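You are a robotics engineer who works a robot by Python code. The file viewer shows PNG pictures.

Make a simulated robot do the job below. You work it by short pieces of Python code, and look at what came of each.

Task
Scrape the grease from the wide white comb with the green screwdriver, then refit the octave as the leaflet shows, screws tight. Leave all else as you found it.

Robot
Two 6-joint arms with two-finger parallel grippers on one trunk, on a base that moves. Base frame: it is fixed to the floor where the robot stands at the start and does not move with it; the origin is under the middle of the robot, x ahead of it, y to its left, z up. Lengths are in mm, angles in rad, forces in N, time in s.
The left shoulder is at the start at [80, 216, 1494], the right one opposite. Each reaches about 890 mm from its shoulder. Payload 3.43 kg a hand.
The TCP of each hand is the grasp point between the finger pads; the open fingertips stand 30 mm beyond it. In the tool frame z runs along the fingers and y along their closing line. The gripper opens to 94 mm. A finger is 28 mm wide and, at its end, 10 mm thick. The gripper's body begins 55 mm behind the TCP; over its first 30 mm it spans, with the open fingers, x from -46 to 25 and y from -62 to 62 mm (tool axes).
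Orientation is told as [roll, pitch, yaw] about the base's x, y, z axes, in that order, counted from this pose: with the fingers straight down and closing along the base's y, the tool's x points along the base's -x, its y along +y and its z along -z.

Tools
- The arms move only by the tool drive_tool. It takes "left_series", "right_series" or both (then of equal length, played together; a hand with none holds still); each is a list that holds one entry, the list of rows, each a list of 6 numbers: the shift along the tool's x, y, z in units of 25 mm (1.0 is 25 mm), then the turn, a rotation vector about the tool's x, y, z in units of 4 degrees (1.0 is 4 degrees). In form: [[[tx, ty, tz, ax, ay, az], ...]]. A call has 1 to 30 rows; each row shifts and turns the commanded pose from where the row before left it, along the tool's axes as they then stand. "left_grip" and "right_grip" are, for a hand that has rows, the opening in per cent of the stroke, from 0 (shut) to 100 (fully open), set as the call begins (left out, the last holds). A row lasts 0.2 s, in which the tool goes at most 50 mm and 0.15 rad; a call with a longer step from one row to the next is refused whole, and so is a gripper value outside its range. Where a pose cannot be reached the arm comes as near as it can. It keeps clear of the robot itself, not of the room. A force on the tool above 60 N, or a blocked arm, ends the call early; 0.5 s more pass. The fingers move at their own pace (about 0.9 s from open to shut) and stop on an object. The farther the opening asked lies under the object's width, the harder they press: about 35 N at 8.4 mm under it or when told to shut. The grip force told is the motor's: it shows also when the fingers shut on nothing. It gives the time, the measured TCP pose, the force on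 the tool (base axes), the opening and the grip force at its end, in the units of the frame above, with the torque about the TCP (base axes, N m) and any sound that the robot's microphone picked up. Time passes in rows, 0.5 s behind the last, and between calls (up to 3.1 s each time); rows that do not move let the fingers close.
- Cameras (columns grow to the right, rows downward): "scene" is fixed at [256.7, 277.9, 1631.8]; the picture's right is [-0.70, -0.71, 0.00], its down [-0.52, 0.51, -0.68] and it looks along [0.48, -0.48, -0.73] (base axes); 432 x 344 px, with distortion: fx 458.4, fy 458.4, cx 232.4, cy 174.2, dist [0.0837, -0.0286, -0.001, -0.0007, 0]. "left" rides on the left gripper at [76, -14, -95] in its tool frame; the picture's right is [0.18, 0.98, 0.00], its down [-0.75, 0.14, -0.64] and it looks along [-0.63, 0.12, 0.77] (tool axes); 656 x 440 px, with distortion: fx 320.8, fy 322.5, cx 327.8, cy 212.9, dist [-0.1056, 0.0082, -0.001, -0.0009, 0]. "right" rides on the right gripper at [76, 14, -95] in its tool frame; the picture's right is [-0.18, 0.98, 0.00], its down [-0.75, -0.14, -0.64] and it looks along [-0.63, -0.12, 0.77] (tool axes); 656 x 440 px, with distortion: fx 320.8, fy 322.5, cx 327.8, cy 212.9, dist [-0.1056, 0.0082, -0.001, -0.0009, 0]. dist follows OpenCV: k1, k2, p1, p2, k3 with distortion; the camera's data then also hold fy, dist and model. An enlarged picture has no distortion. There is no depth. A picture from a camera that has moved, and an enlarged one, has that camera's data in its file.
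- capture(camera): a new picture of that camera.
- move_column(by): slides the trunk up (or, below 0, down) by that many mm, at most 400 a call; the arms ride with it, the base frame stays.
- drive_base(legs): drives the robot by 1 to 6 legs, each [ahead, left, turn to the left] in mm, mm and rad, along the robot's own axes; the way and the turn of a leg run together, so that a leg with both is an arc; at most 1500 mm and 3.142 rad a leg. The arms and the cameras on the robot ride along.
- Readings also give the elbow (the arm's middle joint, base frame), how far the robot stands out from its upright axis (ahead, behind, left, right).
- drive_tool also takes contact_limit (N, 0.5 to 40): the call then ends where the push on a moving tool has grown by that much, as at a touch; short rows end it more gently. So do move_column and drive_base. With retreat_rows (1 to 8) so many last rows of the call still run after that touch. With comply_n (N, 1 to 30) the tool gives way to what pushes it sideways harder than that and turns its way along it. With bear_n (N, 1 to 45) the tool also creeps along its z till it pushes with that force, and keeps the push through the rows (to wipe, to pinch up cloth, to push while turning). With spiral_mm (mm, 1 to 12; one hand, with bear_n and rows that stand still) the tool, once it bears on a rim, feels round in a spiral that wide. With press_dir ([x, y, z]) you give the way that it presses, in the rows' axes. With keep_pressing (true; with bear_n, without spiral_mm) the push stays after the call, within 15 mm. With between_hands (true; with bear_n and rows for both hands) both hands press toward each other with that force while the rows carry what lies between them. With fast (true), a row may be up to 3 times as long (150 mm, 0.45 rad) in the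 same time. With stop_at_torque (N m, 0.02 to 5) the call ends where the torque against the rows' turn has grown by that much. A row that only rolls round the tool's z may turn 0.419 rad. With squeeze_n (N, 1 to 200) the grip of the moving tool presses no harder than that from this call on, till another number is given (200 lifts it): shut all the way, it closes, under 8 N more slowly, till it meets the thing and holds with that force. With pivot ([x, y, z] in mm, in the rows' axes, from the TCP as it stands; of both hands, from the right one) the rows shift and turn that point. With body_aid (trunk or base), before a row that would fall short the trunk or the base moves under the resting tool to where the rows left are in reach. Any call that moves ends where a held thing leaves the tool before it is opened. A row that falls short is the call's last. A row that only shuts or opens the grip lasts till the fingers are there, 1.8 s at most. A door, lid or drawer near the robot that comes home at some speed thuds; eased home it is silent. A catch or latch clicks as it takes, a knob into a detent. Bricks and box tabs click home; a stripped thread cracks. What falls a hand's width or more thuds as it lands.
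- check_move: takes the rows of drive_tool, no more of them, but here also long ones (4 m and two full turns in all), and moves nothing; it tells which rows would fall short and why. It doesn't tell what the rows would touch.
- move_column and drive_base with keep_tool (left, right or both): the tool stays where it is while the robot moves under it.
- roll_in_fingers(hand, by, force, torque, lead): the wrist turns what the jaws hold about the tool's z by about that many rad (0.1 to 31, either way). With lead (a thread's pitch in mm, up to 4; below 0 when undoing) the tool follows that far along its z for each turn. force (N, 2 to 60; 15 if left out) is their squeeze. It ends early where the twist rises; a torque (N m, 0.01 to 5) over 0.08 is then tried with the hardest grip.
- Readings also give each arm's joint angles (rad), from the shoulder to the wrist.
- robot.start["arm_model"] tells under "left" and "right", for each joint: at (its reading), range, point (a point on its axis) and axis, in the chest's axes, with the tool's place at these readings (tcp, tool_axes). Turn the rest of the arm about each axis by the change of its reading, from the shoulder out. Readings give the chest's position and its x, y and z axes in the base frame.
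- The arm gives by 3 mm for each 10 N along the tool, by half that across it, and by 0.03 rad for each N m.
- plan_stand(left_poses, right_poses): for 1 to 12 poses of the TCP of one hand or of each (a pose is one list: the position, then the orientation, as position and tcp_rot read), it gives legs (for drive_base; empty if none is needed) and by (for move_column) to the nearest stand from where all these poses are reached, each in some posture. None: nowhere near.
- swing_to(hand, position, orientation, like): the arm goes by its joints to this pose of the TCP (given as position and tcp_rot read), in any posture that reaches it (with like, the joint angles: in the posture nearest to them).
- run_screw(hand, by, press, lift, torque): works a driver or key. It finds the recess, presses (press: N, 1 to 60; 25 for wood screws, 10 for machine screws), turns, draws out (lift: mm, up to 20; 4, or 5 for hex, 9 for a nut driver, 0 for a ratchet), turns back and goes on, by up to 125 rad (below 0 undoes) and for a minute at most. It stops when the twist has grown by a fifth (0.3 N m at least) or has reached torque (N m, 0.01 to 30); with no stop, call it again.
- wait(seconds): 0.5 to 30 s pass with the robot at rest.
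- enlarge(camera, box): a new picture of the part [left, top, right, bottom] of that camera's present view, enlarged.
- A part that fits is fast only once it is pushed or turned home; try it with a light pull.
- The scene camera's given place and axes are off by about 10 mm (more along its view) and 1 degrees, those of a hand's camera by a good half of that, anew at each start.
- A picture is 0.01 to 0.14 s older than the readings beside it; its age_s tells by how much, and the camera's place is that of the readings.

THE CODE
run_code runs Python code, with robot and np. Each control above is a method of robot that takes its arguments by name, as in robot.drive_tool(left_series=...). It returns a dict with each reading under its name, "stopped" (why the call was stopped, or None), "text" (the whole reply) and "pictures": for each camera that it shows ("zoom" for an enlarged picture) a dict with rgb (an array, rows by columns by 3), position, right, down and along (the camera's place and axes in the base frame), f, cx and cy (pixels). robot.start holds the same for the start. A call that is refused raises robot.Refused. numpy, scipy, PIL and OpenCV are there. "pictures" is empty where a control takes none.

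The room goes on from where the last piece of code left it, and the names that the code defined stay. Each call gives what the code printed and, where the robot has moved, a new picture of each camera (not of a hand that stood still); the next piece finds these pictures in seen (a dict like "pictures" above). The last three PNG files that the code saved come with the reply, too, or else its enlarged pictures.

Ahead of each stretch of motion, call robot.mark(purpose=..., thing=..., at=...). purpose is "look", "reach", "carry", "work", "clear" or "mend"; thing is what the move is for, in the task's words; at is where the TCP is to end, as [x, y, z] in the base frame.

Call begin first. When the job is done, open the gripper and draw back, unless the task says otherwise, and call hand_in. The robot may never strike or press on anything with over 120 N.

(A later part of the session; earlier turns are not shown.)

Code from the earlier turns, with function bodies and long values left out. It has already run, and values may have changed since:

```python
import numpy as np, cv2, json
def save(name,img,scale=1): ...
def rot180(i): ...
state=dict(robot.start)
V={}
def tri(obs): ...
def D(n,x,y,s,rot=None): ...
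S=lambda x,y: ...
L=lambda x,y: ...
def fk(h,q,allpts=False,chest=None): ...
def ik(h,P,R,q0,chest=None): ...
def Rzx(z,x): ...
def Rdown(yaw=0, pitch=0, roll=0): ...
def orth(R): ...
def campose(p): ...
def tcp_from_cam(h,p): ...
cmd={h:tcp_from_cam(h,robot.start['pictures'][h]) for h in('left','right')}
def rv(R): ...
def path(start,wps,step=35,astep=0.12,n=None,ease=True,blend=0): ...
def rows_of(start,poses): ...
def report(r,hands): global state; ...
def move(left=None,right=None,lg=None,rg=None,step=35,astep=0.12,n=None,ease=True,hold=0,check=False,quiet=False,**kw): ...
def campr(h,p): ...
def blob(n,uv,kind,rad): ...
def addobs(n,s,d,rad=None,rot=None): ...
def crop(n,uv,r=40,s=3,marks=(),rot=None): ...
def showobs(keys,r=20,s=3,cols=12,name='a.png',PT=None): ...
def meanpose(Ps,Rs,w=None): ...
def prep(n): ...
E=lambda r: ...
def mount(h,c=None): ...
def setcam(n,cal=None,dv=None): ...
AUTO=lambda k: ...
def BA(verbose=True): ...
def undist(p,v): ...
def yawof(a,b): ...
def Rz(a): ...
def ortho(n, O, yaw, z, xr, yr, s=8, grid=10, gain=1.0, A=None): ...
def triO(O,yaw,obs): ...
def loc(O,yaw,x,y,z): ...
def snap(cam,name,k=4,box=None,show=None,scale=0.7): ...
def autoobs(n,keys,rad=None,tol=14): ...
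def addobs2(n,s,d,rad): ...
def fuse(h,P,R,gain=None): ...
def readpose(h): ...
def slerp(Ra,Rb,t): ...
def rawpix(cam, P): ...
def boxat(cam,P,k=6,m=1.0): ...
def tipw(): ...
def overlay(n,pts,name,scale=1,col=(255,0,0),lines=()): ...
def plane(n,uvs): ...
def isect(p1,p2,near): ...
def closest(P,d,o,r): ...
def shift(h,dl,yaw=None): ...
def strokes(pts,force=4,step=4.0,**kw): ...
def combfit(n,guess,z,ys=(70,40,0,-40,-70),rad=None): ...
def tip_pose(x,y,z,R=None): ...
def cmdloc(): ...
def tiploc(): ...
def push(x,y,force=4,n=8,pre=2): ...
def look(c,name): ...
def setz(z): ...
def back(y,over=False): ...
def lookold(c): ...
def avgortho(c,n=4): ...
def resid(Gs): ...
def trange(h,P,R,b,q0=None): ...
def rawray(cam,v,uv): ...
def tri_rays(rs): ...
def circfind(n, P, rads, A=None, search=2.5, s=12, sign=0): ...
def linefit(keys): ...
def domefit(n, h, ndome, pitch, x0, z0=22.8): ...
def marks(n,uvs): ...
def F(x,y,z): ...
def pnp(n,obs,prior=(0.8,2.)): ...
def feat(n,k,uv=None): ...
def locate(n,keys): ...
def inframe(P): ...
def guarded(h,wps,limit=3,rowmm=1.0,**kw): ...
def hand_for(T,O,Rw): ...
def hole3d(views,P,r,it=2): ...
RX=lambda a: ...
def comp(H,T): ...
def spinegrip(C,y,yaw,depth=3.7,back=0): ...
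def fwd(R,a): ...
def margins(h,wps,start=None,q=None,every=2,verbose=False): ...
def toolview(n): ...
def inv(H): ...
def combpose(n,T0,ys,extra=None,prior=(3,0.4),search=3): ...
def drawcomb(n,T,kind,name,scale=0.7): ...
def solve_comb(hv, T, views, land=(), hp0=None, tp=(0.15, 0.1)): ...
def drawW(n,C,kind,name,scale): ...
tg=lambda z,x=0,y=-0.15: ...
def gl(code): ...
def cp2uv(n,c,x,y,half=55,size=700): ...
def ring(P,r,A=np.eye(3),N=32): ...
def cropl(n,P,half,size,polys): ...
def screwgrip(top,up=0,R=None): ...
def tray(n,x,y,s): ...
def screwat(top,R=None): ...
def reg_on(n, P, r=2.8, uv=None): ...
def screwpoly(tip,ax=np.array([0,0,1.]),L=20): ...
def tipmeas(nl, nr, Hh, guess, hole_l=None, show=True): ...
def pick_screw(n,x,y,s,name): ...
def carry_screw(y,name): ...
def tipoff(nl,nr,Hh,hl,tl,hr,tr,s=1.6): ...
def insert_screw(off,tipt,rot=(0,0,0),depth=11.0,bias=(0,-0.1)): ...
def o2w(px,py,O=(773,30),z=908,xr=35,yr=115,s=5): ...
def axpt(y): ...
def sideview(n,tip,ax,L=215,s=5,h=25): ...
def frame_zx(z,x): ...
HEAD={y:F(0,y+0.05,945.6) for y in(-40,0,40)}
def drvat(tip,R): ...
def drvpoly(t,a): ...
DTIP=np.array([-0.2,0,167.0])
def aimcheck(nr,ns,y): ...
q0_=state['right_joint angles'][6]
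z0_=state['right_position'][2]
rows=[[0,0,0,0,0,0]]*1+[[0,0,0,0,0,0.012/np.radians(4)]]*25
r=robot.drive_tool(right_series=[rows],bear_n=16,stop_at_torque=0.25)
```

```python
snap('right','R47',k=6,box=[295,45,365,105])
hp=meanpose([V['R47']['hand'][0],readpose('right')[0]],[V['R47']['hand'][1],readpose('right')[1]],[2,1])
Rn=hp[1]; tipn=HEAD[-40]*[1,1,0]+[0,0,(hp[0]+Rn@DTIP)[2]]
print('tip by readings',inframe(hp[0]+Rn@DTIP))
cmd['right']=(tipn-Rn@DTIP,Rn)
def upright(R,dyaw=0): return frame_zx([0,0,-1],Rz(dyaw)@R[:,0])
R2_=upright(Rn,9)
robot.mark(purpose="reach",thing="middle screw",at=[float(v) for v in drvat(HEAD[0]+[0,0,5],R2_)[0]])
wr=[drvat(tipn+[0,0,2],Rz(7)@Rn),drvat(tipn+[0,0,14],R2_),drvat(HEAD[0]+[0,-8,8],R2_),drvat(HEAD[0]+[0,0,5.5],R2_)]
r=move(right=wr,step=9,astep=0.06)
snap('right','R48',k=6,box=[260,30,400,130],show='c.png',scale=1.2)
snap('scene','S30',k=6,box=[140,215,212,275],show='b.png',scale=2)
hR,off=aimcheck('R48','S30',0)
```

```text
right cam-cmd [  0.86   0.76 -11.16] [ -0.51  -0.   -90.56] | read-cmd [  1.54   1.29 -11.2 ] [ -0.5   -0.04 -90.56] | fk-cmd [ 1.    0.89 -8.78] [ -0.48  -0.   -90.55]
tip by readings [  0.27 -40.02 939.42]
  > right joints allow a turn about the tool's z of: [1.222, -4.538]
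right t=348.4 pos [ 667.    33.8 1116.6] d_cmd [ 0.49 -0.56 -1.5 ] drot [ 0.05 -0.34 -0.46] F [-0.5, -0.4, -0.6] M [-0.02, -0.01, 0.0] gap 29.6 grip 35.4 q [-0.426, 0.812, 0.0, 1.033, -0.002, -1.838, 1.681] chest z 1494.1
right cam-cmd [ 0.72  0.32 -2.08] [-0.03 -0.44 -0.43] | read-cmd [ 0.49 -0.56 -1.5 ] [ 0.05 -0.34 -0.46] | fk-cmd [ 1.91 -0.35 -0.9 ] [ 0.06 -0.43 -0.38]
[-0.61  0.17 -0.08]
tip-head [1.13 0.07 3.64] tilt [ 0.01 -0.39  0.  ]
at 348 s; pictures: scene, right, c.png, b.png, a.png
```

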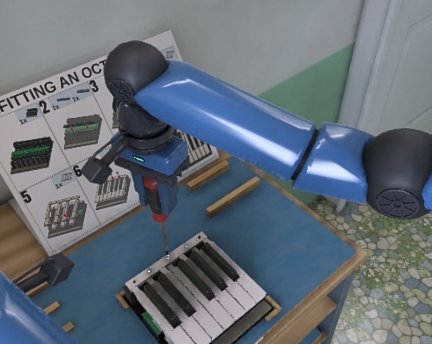

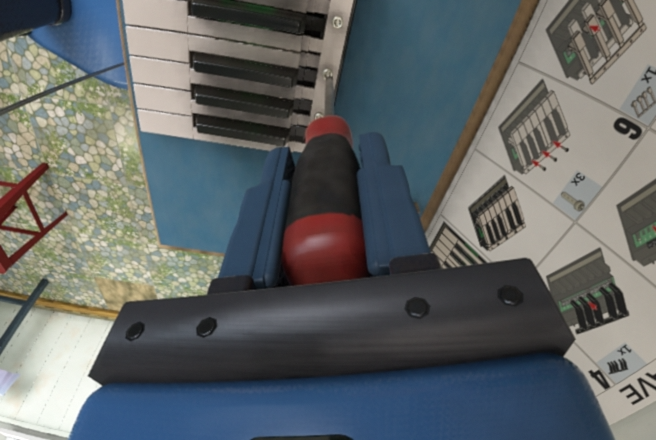

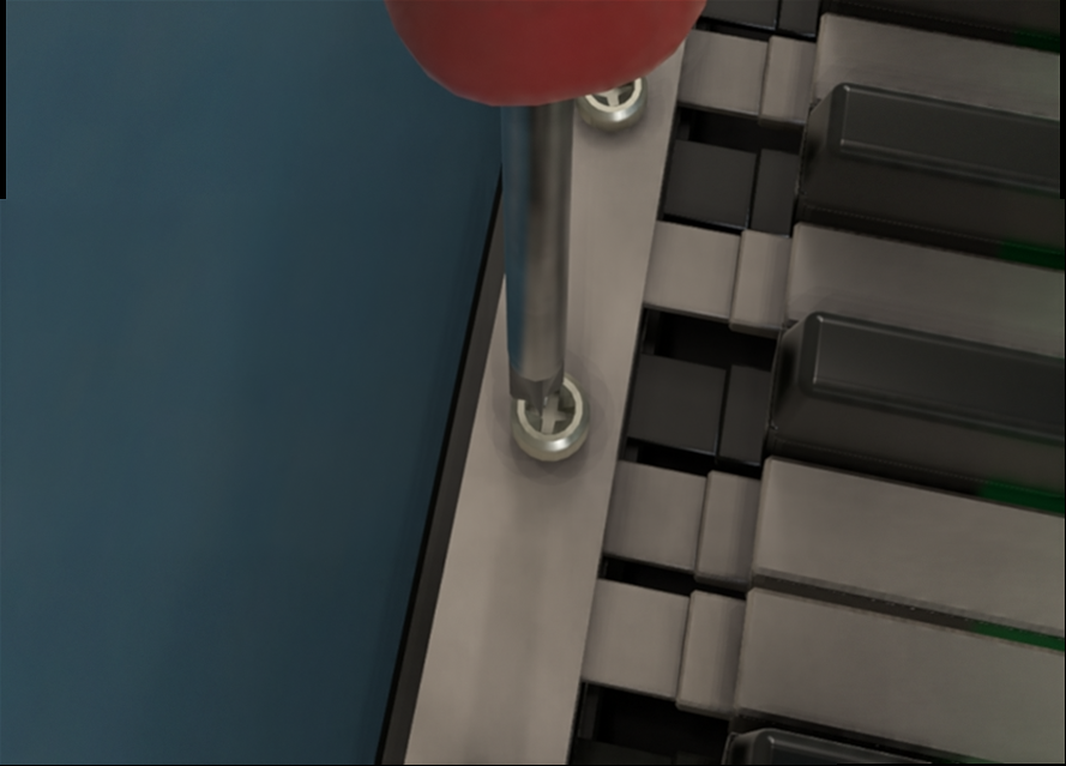

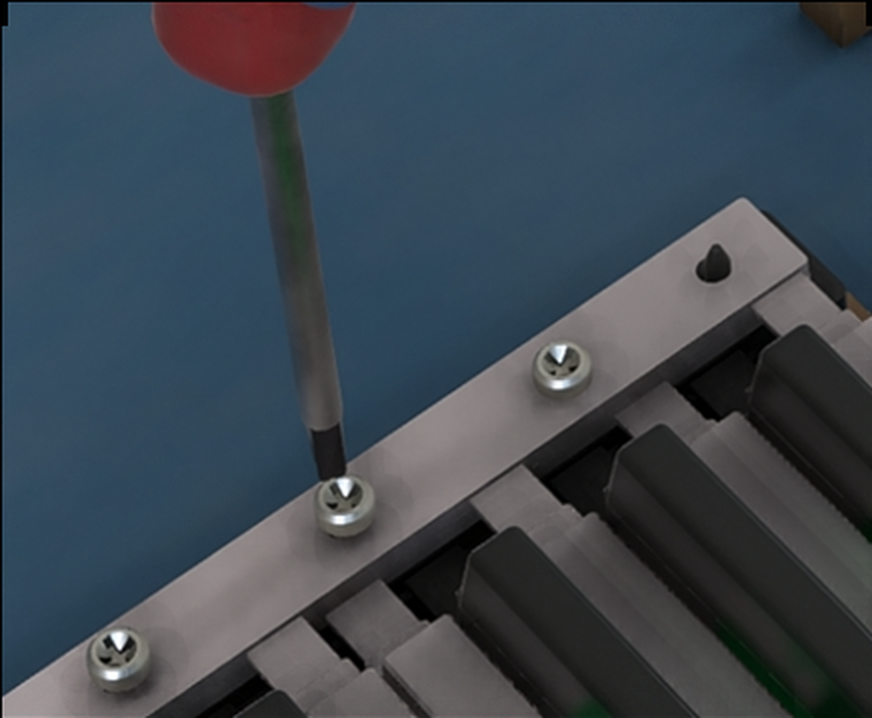

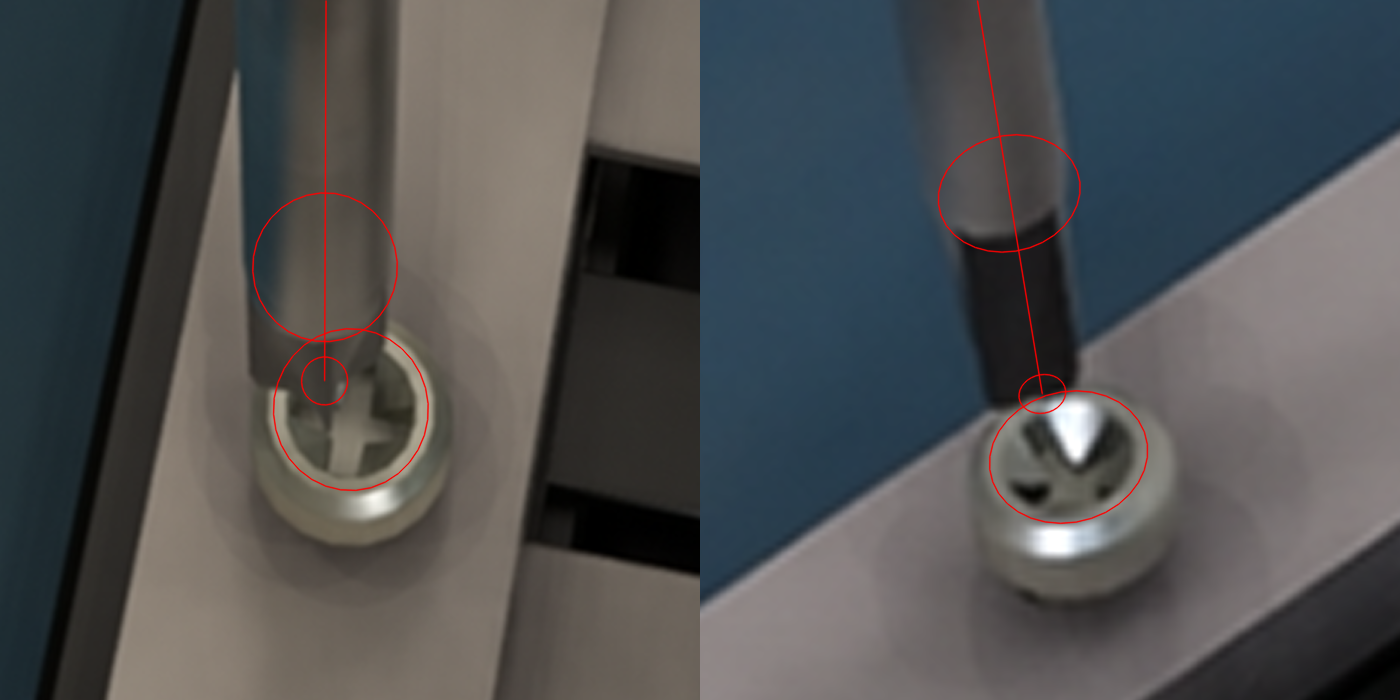

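```python
print('first head',inframe(tri([D('S30',560,361,2),D('R48',613,93,1.2)])[0]))
fuse('right',hR[0],hR[1],1.0)
robot.mark(purpose="work",thing="middle screw",at=[float(v) for v in drvat(HEAD[0]-[0,0,6],R2_)[0]])
r=move(right=[drvat(HEAD[0]+[-0.3,-0.2,4.6],R2_)],n=2,quiet=True)
def screwrun(by):
    r=robot.run_screw(hand='right',by=by,press=10,lift=4)
    print([l for l in r['text'].split('\n') if not l.startswith(('left','chest','stands','trunk','robot'))])
    state.update({k:v for k,v in r.items() if k!='pictures'}); return r
r=screwrun(40)
snap('scene','S31',k=6,box=[140,215,212,275],show='b.png',scale=2)
```

```text
first head [ -0.41 -39.13 942.6 ]
['clock: 405.5', 'right_position: [665.8, 35.0, 1113.0]', 'right_tcp_rot: [-0.001, 0.001, -1.697]', 'right_wrist_force: [0.5, 0.1, -0.6]', 'right_moment: [0.0, 0.03, -0.03]', 'right_finger_gap: 29.6', 'right_grasp_force: 34.8', 'right_joint angles: [-0.424, 0.81, 0.0, 1.026, 0.0, -1.836, 2.121]', 'right_elbow: [378.4, -97.3, 1270.5]', 'turned: 13.073']
at 406 s; pictures: scene, right, b.png
```

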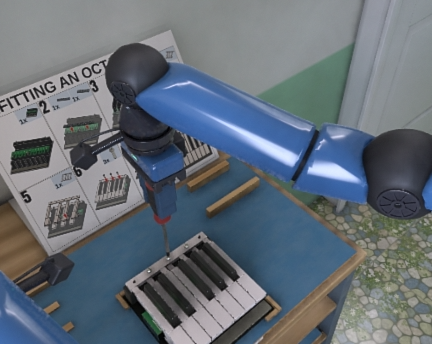

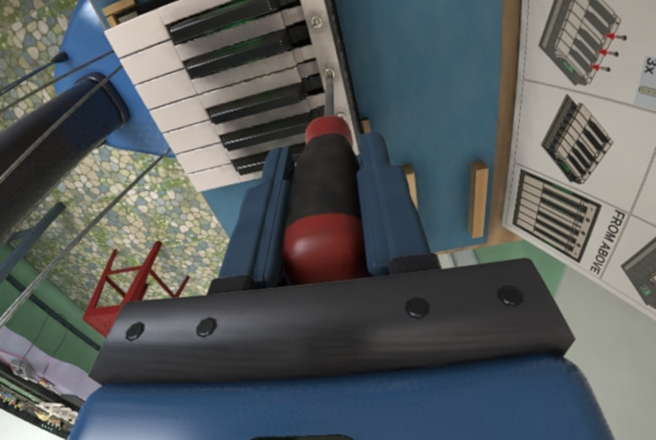

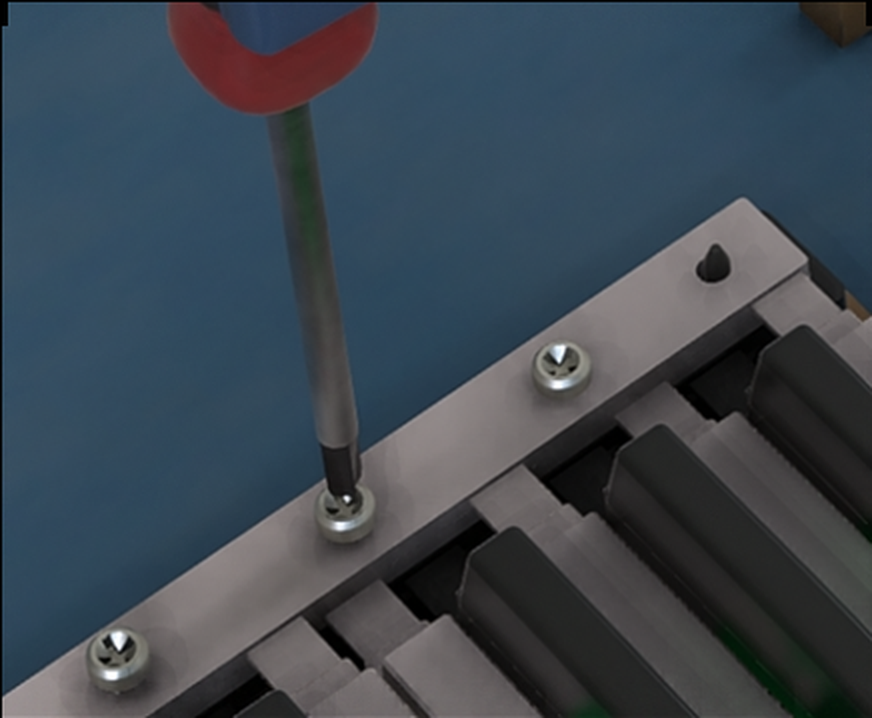

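```python
r=screwrun(25)
snap('scene','S32',k=6,box=[140,215,212,275],show='b.png',scale=2)
```

```text
['clock: 456.3', 'right_position: [665.2, 34.0, 1106.6]', 'right_tcp_rot: [0.008, 0.002, -1.403]', 'right_wrist_force: [-0.7, 0.0, 0.0]', 'right_moment: [0.01, -0.06, 0.09]', 'right_finger_gap: 29.6', 'right_grasp_force: 34.7', 'right_joint angles: [-0.426, 0.799, 0.0, 1.025, -0.002, -1.815, 1.827]', 'right_elbow: [375.8, -96.5, 1265.8]', 'turned: 15.848', 'stopped: the twist has grown']
at 456 s; pictures: scene, right, b.png
```

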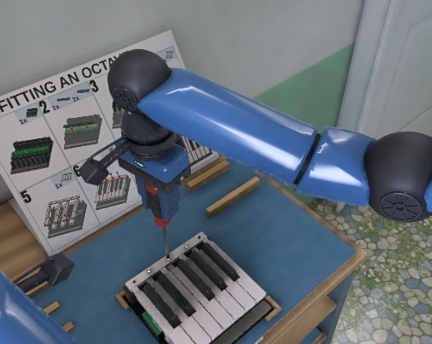

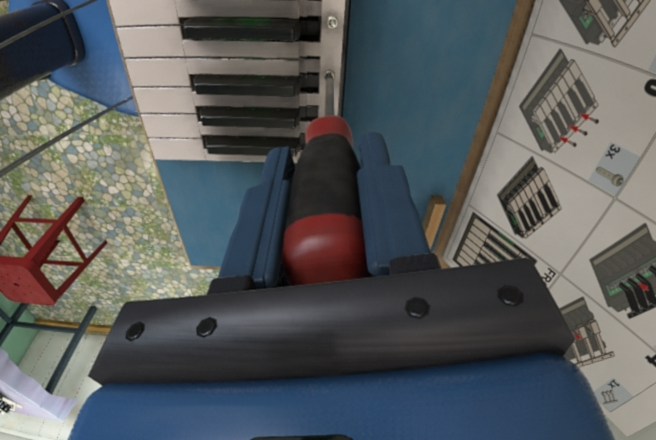

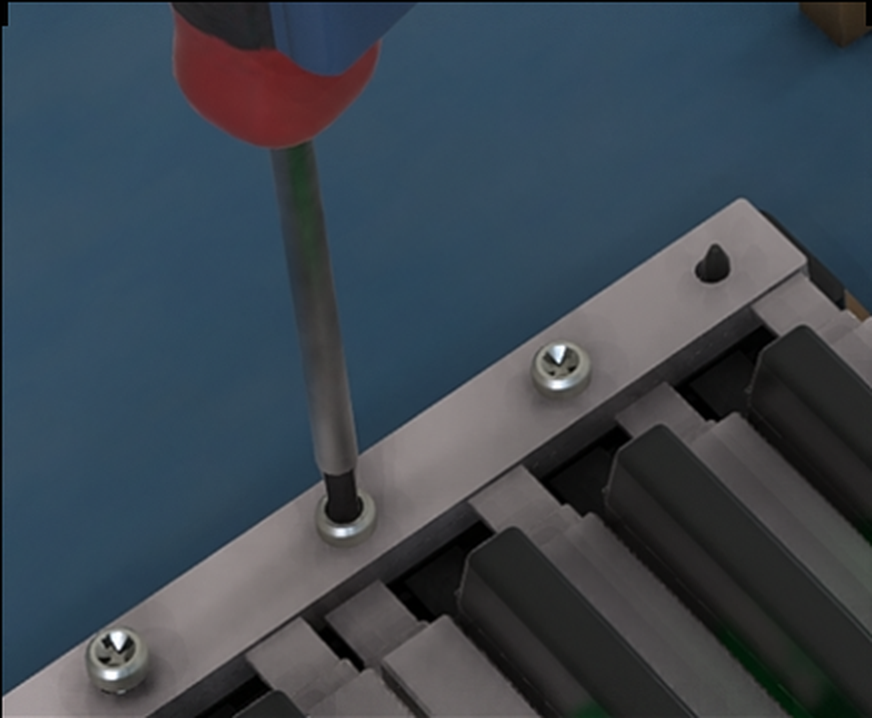

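```python
def snug(total=0.46):
    q0_=state['right_joint angles'][6]; m0=max(state['right_moment'][2],0)
    rows=[[0,0,0,0,0,0]]*3+[[0,0,0,0,0,0.018/np.radians(4)]]*27
    r=robot.drive_tool(right_series=[rows],bear_n=16,stop_at_torque=float(max(total-m0,0.15)))
    print(r['stopped'],'turned',r['right_joint angles'][6]-q0_,r['right_moment'],r['right_wrist_force'],r['right_position']); print([l for l in r['text'].split('\n') if not l.startswith(('left','right','chest','stands','trunk','robot'))])
    state.update({k:v for k,v in r.items() if k!='pictures'}); return r
r=snug()
snap('scene','S33',k=6,box=[140,215,212,275],show='b.png',scale=2)
```

```text
None turned 0.47699999999999987 [-0.15, 0.19, 0.32] [-1.3, 0.5, 15.8] [664.2, 33.9, 1105.2]
['clock: 466.3']
at 466 s; pictures: scene, right, b.png
```

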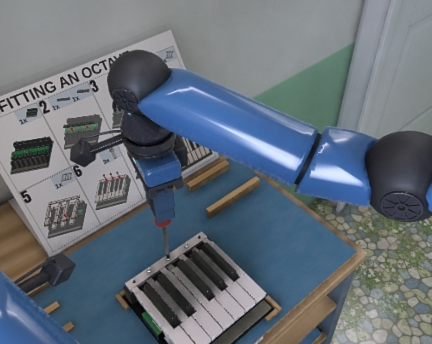

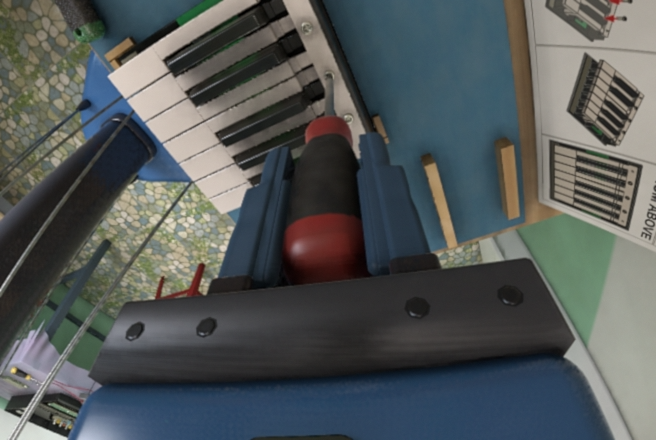

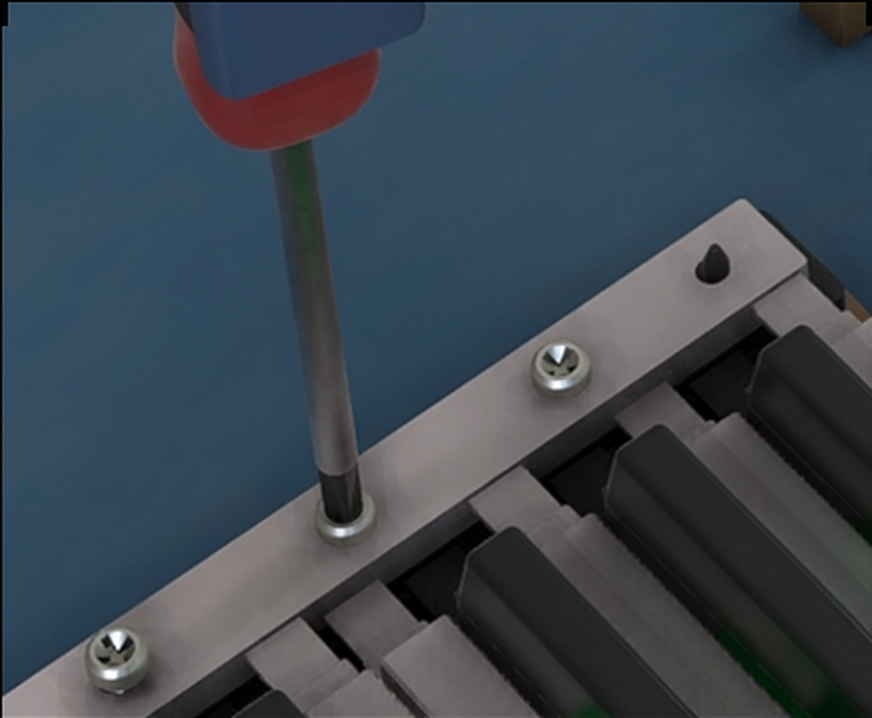

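```python
r=robot.wait(seconds=0.5); print(r['right_moment'],r['right_wrist_force'],r['right_joint angles'][6])
state.update({k:v for k,v in r.items() if k!='pictures'})
snap('right','R49',k=6,box=[295,45,365,105],show='a.png',scale=1.5)
save('c.png',rot180(V['R46']['rgb']),1.5)
```

```text
[-0.12, 0.27, 0.21] [-1.4, -1.2, 15.8] 2.306
right cam-cmd [ -1.11  -0.72 -11.44] [  0.17  -0.52 -36.2 ] | read-cmd [ -1.71  -0.36 -12.  ] [  0.24  -0.46 -36.22] | fk-cmd [ -3.02  -0.97 -10.33] [  0.19  -0.47 -36.2 ]
at 467 s; pictures: scene, a.png, c.png
```

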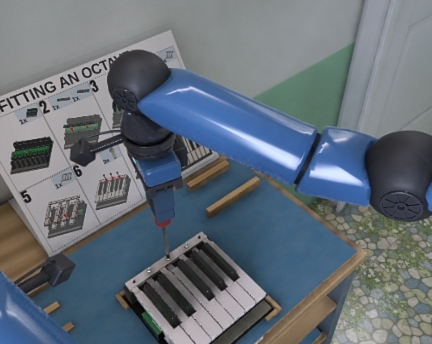

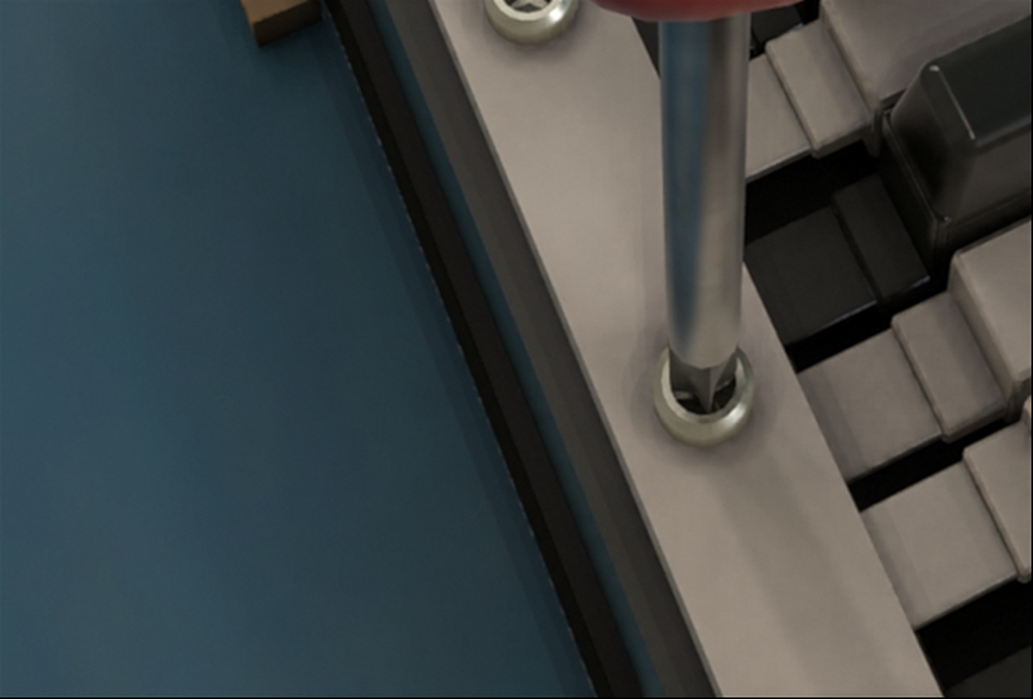

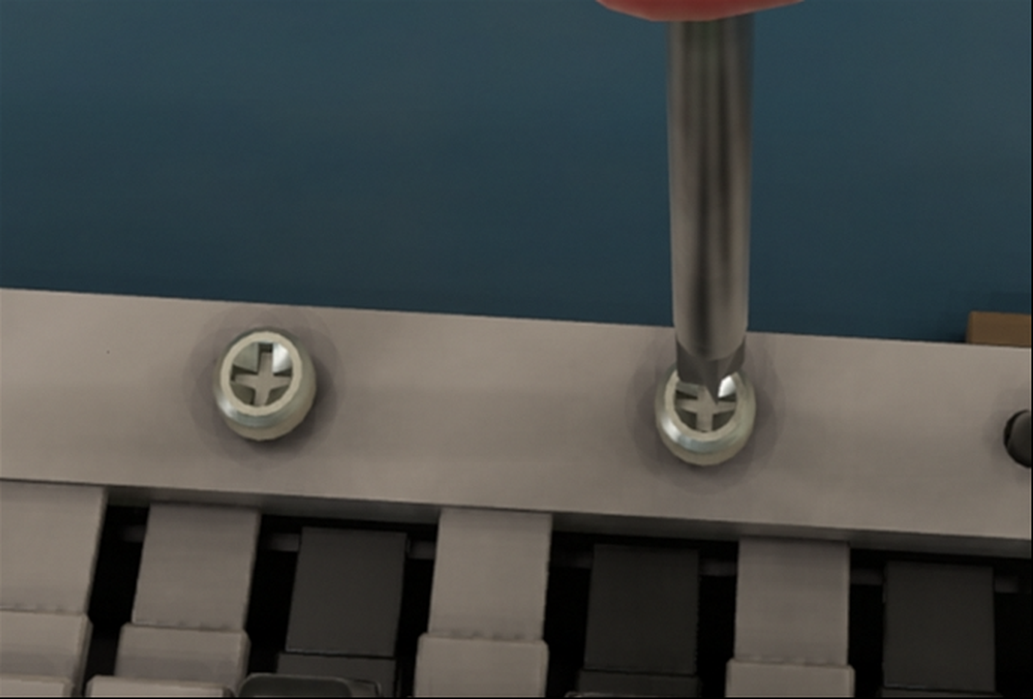

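```python
hp=meanpose([V['R49']['hand'][0],readpose('right')[0]],[V['R49']['hand'][1],readpose('right')[1]],[2,1])
Rn=hp[1]; tipn=HEAD[0]*[1,1,0]+[0,0,(hp[0]+Rn@DTIP)[2]]
print('tip by readings',inframe(hp[0]+Rn@DTIP), np.degrees(np.cross([0,0,-1],Rn[:,2])))
# the hand still bears 16 N: the aim lies deeper than the tool by the arm's give
cmd['right']=(tipn-Rn@DTIP-[0,0,4.0],Rn)
R3_=upright(Rn,30)
robot.mark(purpose="reach",thing="left-hand screw",at=[float(v) for v in drvat(HEAD[40]+[0,0,5],R3_)[0]])
wr=[drvat(tipn+[0,0,1],Rz(6)@Rn),drvat(tipn+[0,0,15],upright(Rn,10)),drvat(HEAD[40]+[0,-8,10],R3_),drvat(HEAD[40]+[0,0,7.5],R3_)]
r=move(right=wr,step=9,astep=0.08)
snap('right','R50',k=6,box=[260,30,400,130],show='c.png',scale=1.2)
snap('scene','S34',k=6,box=[125,220,212,290],show='b.png',scale=2)
hR,off=aimcheck('R50','S34',40)
```

```text
tip by readings [ -0.39  -0.51 938.39] [ 0.05 -0.52  0.  ]
  > right joints allow a turn about the tool's z of: [1.047, -4.712]
right t=469.3 pos [ 669.2   73.3 1115.9] d_cmd [ 0.36 -1.   -4.2 ] drot [ 0.04  0.07 -0.56] F [0.7, 0.0, -0.3] M [-0.01, 0.0, 0.03] gap 29.6 grip 34.2 q [-0.48, 0.894, 0.0, 0.874, 0.002, -1.766, 1.847] chest z 1494.0
right cam-cmd [-1.09 -0.95 -4.92] [ 0.09 -0.02 -0.52] | read-cmd [ 0.36 -1.   -4.2 ] [ 0.04  0.07 -0.56] | fk-cmd [ 0.22 -0.53 -3.08] [ 0.15 -0.06 -0.54]
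[ 0.05  0.26 -0.08]
tip-head [-0.4  -0.51  2.86] tilt [0.07 0.03 0.  ]
at 469 s; pictures: scene, right, c.png, b.png, a.png
```

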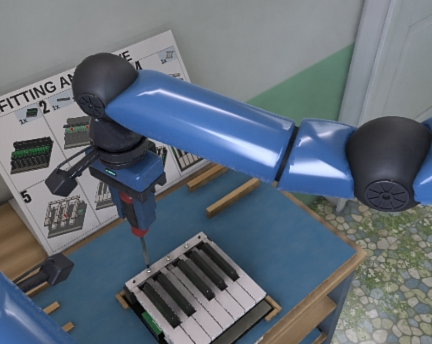

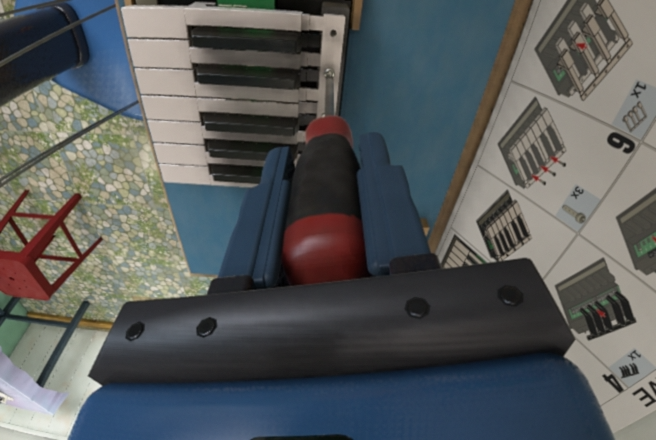

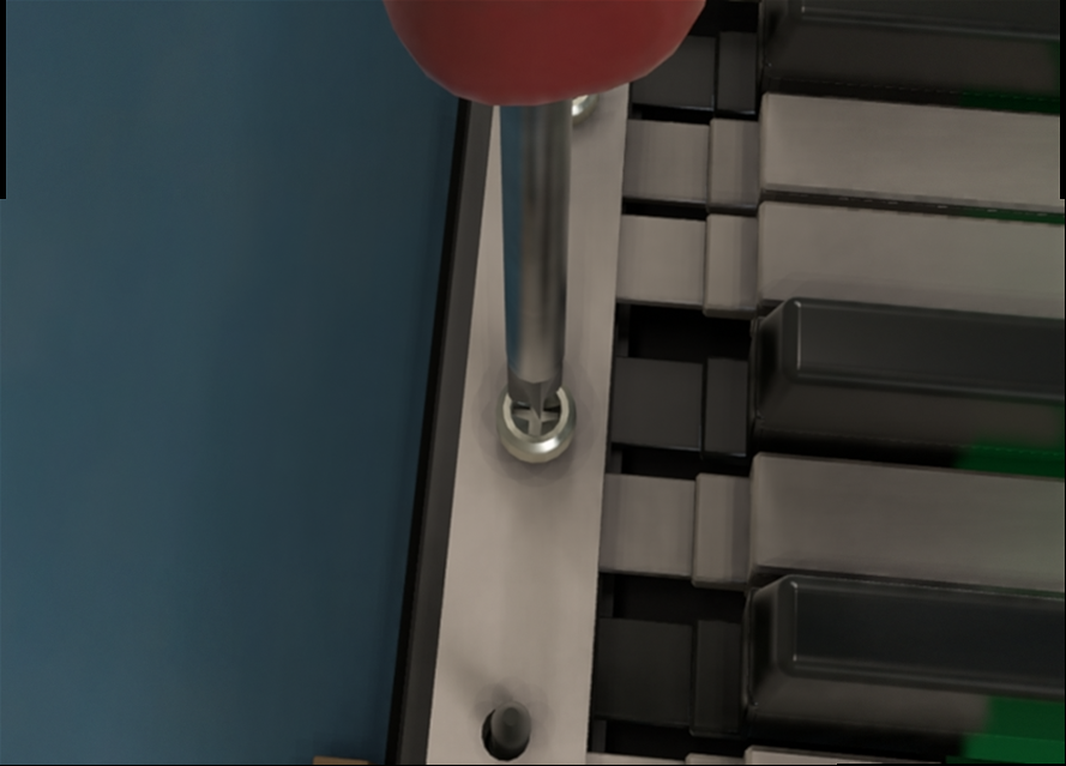

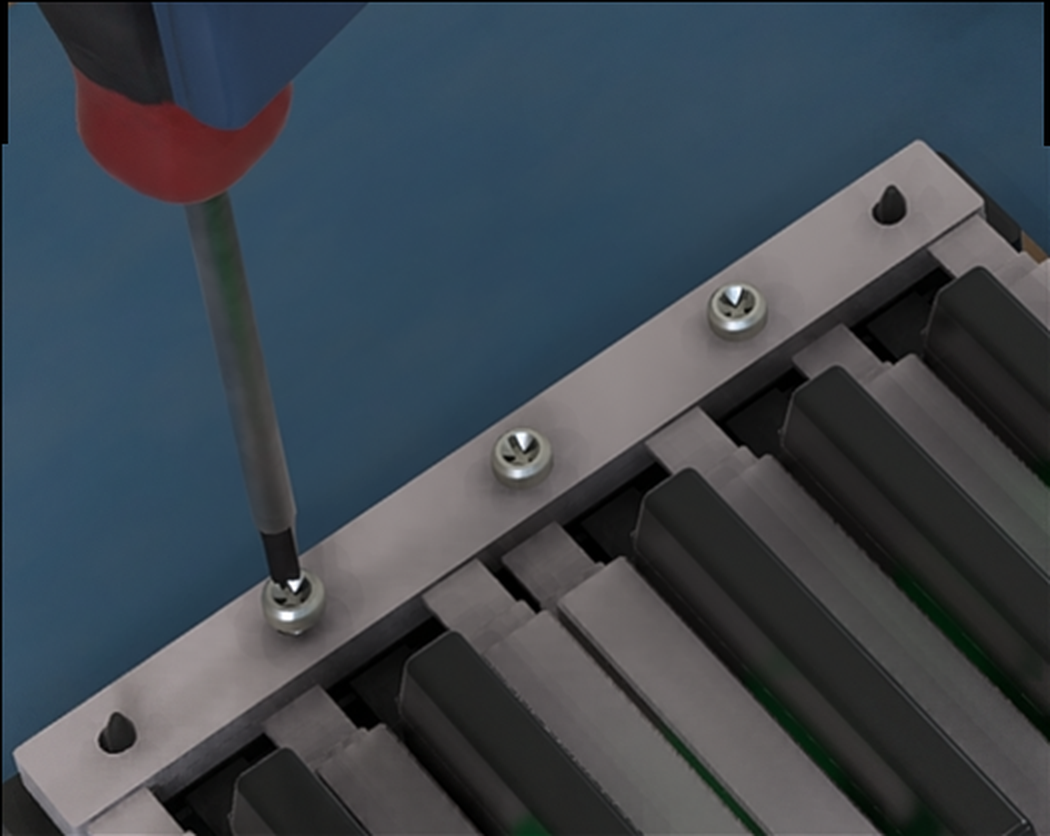

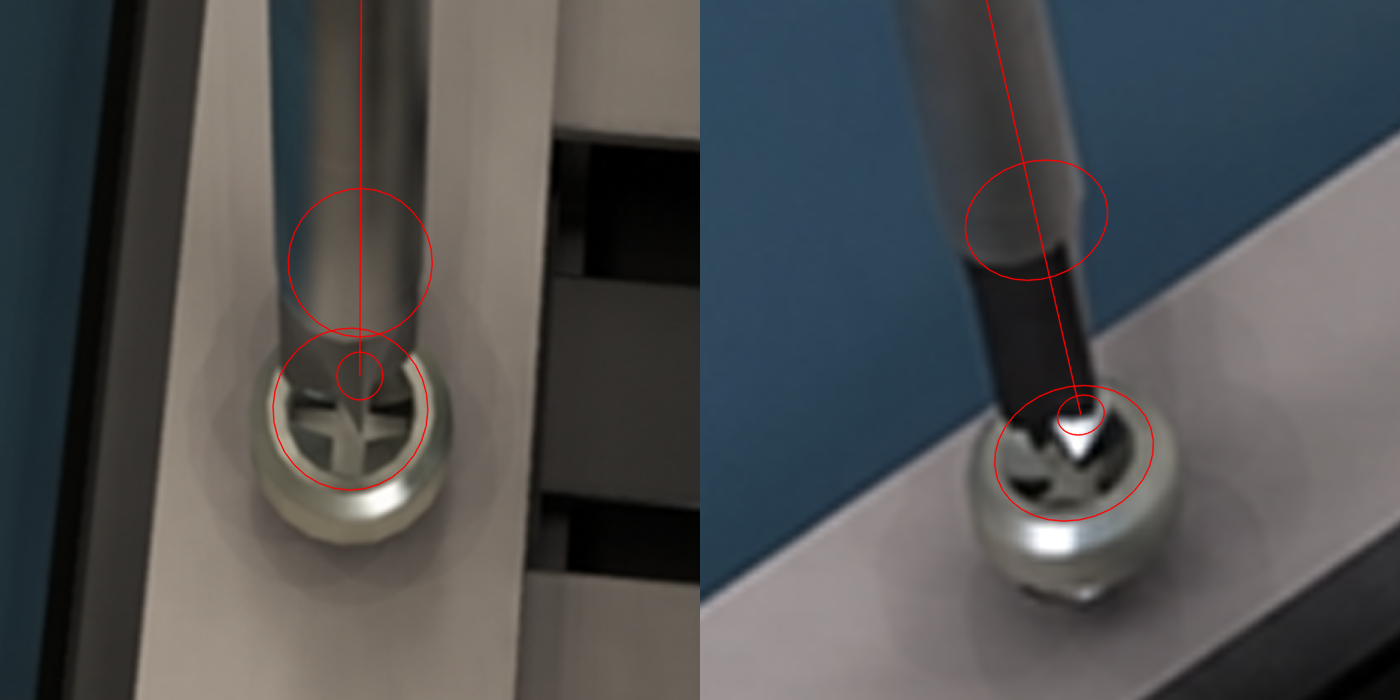

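```python
robot.mark(purpose="work",thing="left-hand screw",at=[float(v) for v in drvat(HEAD[40]-[0,0,6],R3_)[0]])
r=screwrun(40)
snap('scene','S35',k=6,box=[125,220,212,290],show='b.png',scale=2)
```

```text
['clock: 527.7', 'right_position: [670.3, 72.9, 1112.3]', 'right_tcp_rot: [-0.004, -0.001, -1.691]', 'right_wrist_force: [0.1, -0.5, -1.2]', 'right_moment: [0.01, 0.03, 0.0]', 'right_finger_gap: 29.6', 'right_grasp_force: 35.0', 'right_joint angles: [-0.48, 0.899, 0.0, 0.852, 0.0, -1.754, 2.173]', 'right_elbow: [388.9, -73.9, 1298.6]', 'turned: 13.055']
at 528 s; pictures: scene, right, b.png
```

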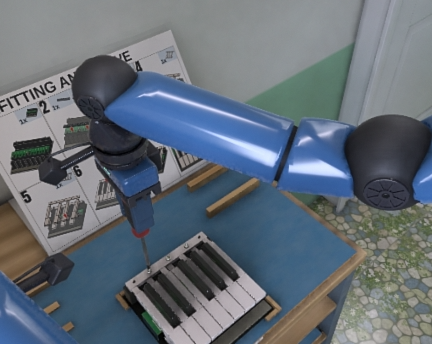

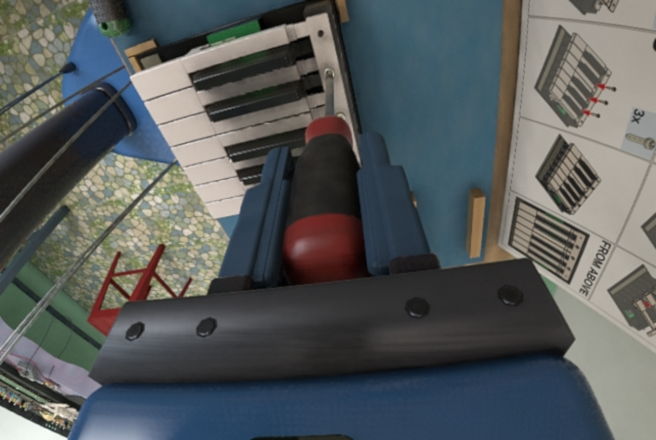

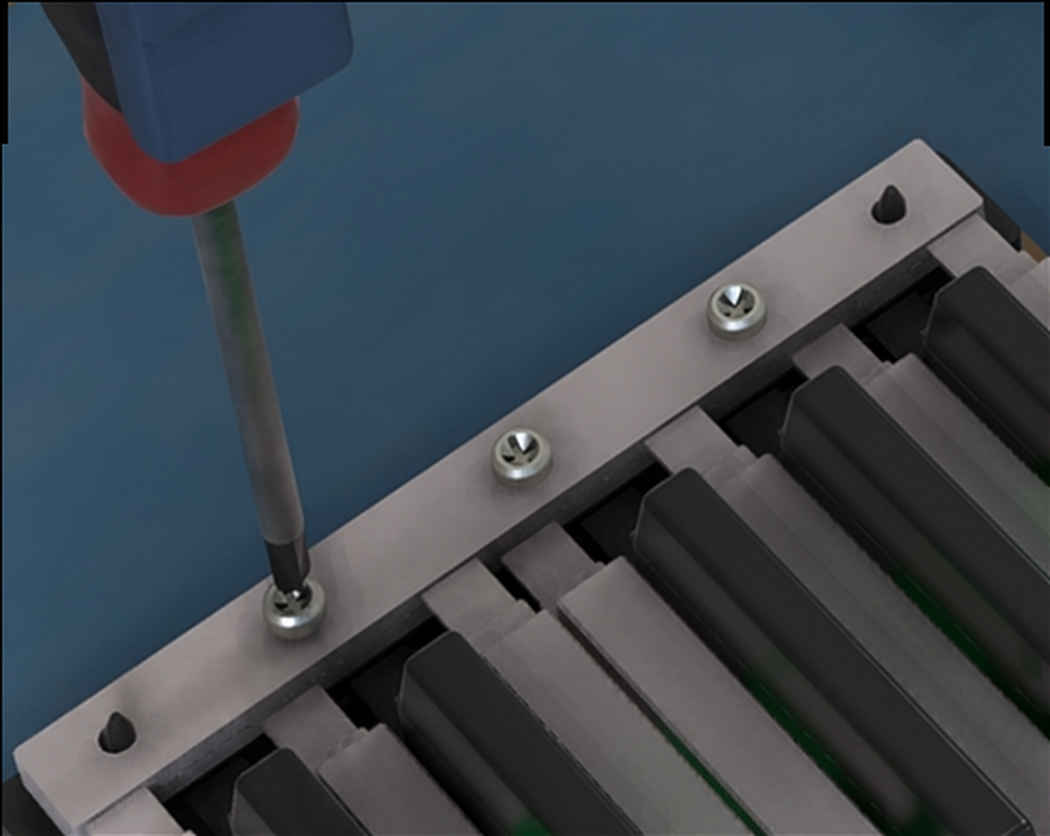

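```python
r=screwrun(25)
snap('scene','S36',k=6,box=[125,220,212,290],show='b.png',scale=2)
```

```text
['clock: 578.3', 'right_position: [670.8, 75.3, 1111.4]', 'right_tcp_rot: [-0.004, -0.001, -1.349]', 'right_wrist_force: [0.8, -0.8, -1.4]', 'right_moment: [0.01, -0.02, 0.04]', 'right_finger_gap: 29.6', 'right_grasp_force: 34.7', 'right_joint angles: [-0.482, 0.902, 0.0, 0.838, -0.002, -1.745, 1.831]', 'right_elbow: [387.4, -73.8, 1301.2]', 'turned: 15.9']
at 578 s; pictures: scene, right, b.png
```

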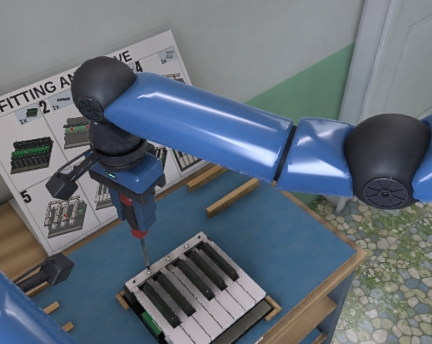

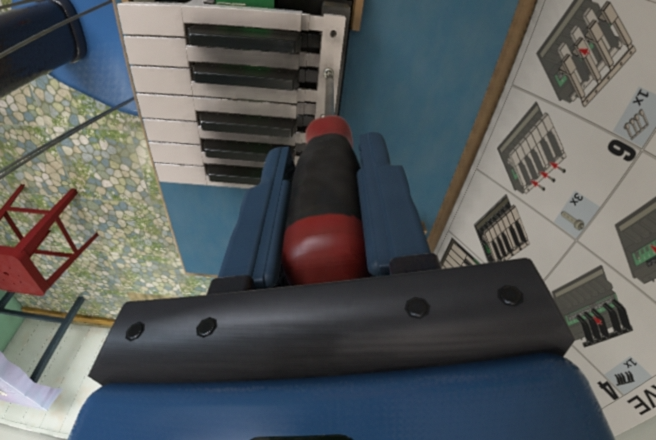

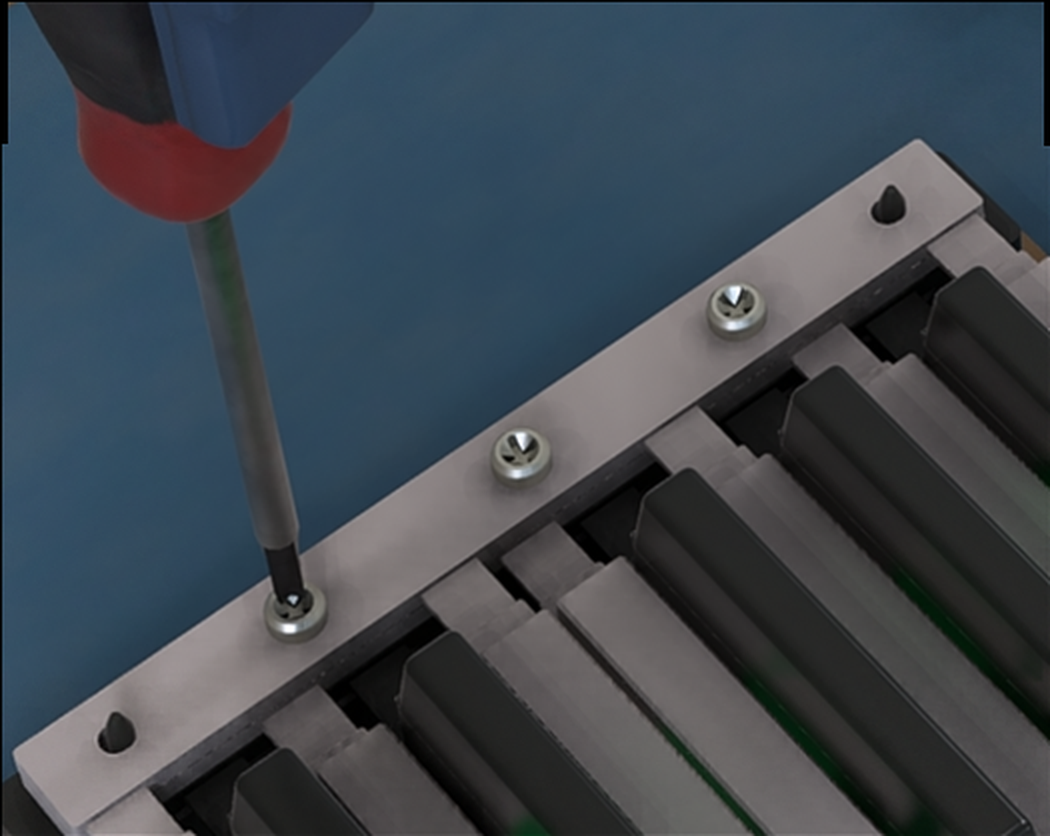

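```python
r=robot.run_screw(hand='right',by=6,press=12,lift=4,torque=0.5)
print([l for l in r['text'].split('\n') if not l.startswith(('left','chest','stands','trunk','robot'))])
state.update({k:v for k,v in r.items() if k!='pictures'})
snap('scene','S37',k=6,box=[125,220,212,290],show='b.png',scale=2)
```

```text
['clock: 588.8', 'right_position: [669.4, 75.2, 1107.2]', 'right_tcp_rot: [-0.006, -0.006, -0.286]', 'right_wrist_force: [-1.1, -1.8, 0.7]', 'right_moment: [-0.09, 0.14, 0.01]', 'right_finger_gap: 29.6', 'right_grasp_force: 35.3', 'right_joint angles: [-0.487, 0.897, 0.0, 0.838, -0.009, -1.735, 0.77]', 'right_elbow: [386.4, -72.8, 1296.2]', 'turned: 1.902', 'stopped: the twist has grown']
at 589 s; pictures: scene, right, b.png
```

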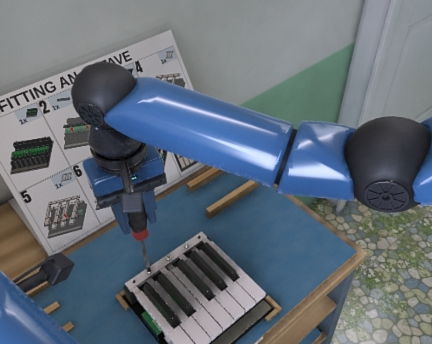

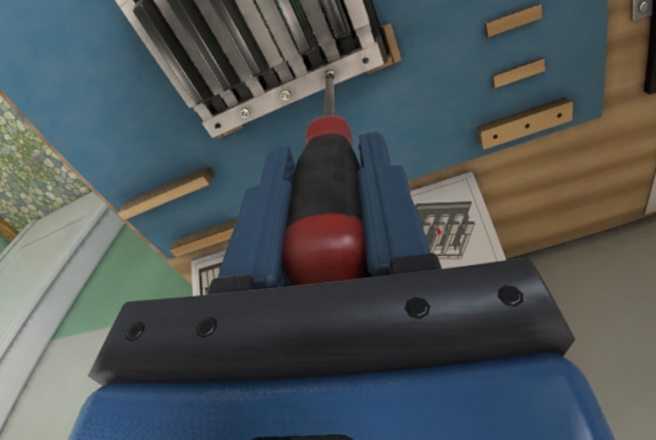

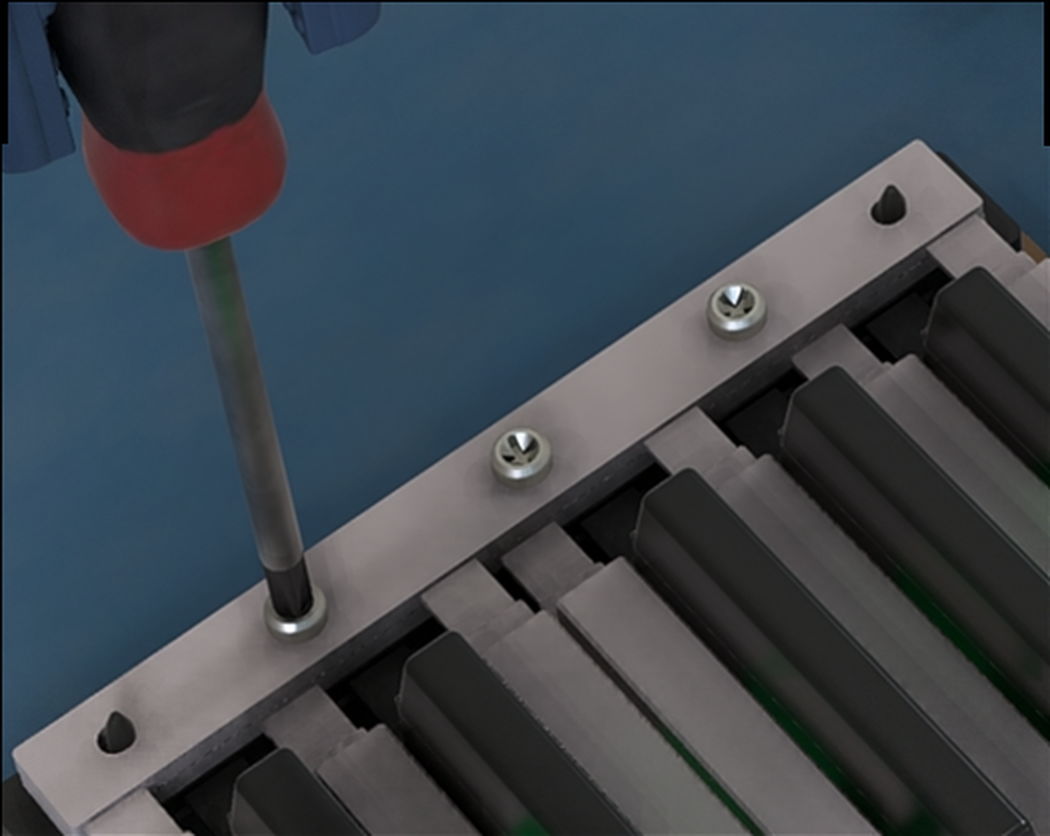

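```python
r=snug(0.46)
snap('right','R51',k=6,box=[200,30,400,150],show='a.png',scale=1.2)
```

```text
stopped in row 6 (right hand): the torque grew by the amount asked; the commanded pose is now the measured one turned 0.007000000000000006 [-0.11, 0.24, 0.09] [-1.3, -0.5, 4.3] [671.5, 76.0, 1105.8]
['clock: 590.4', 'stopped in row 6 (right hand): the torque grew by the amount asked; the commanded pose is now the measured one']
right cam-cmd [  1.5    1.45 -15.23] [-0.68  0.71 61.13] | read-cmd [  2.66   1.7  -14.3 ] [-0.78  0.75 61.15] | fk-cmd [  1.86   1.96 -13.3 ] [-0.7   0.68 61.04]
at 590 s; pictures: scene, a.png
```

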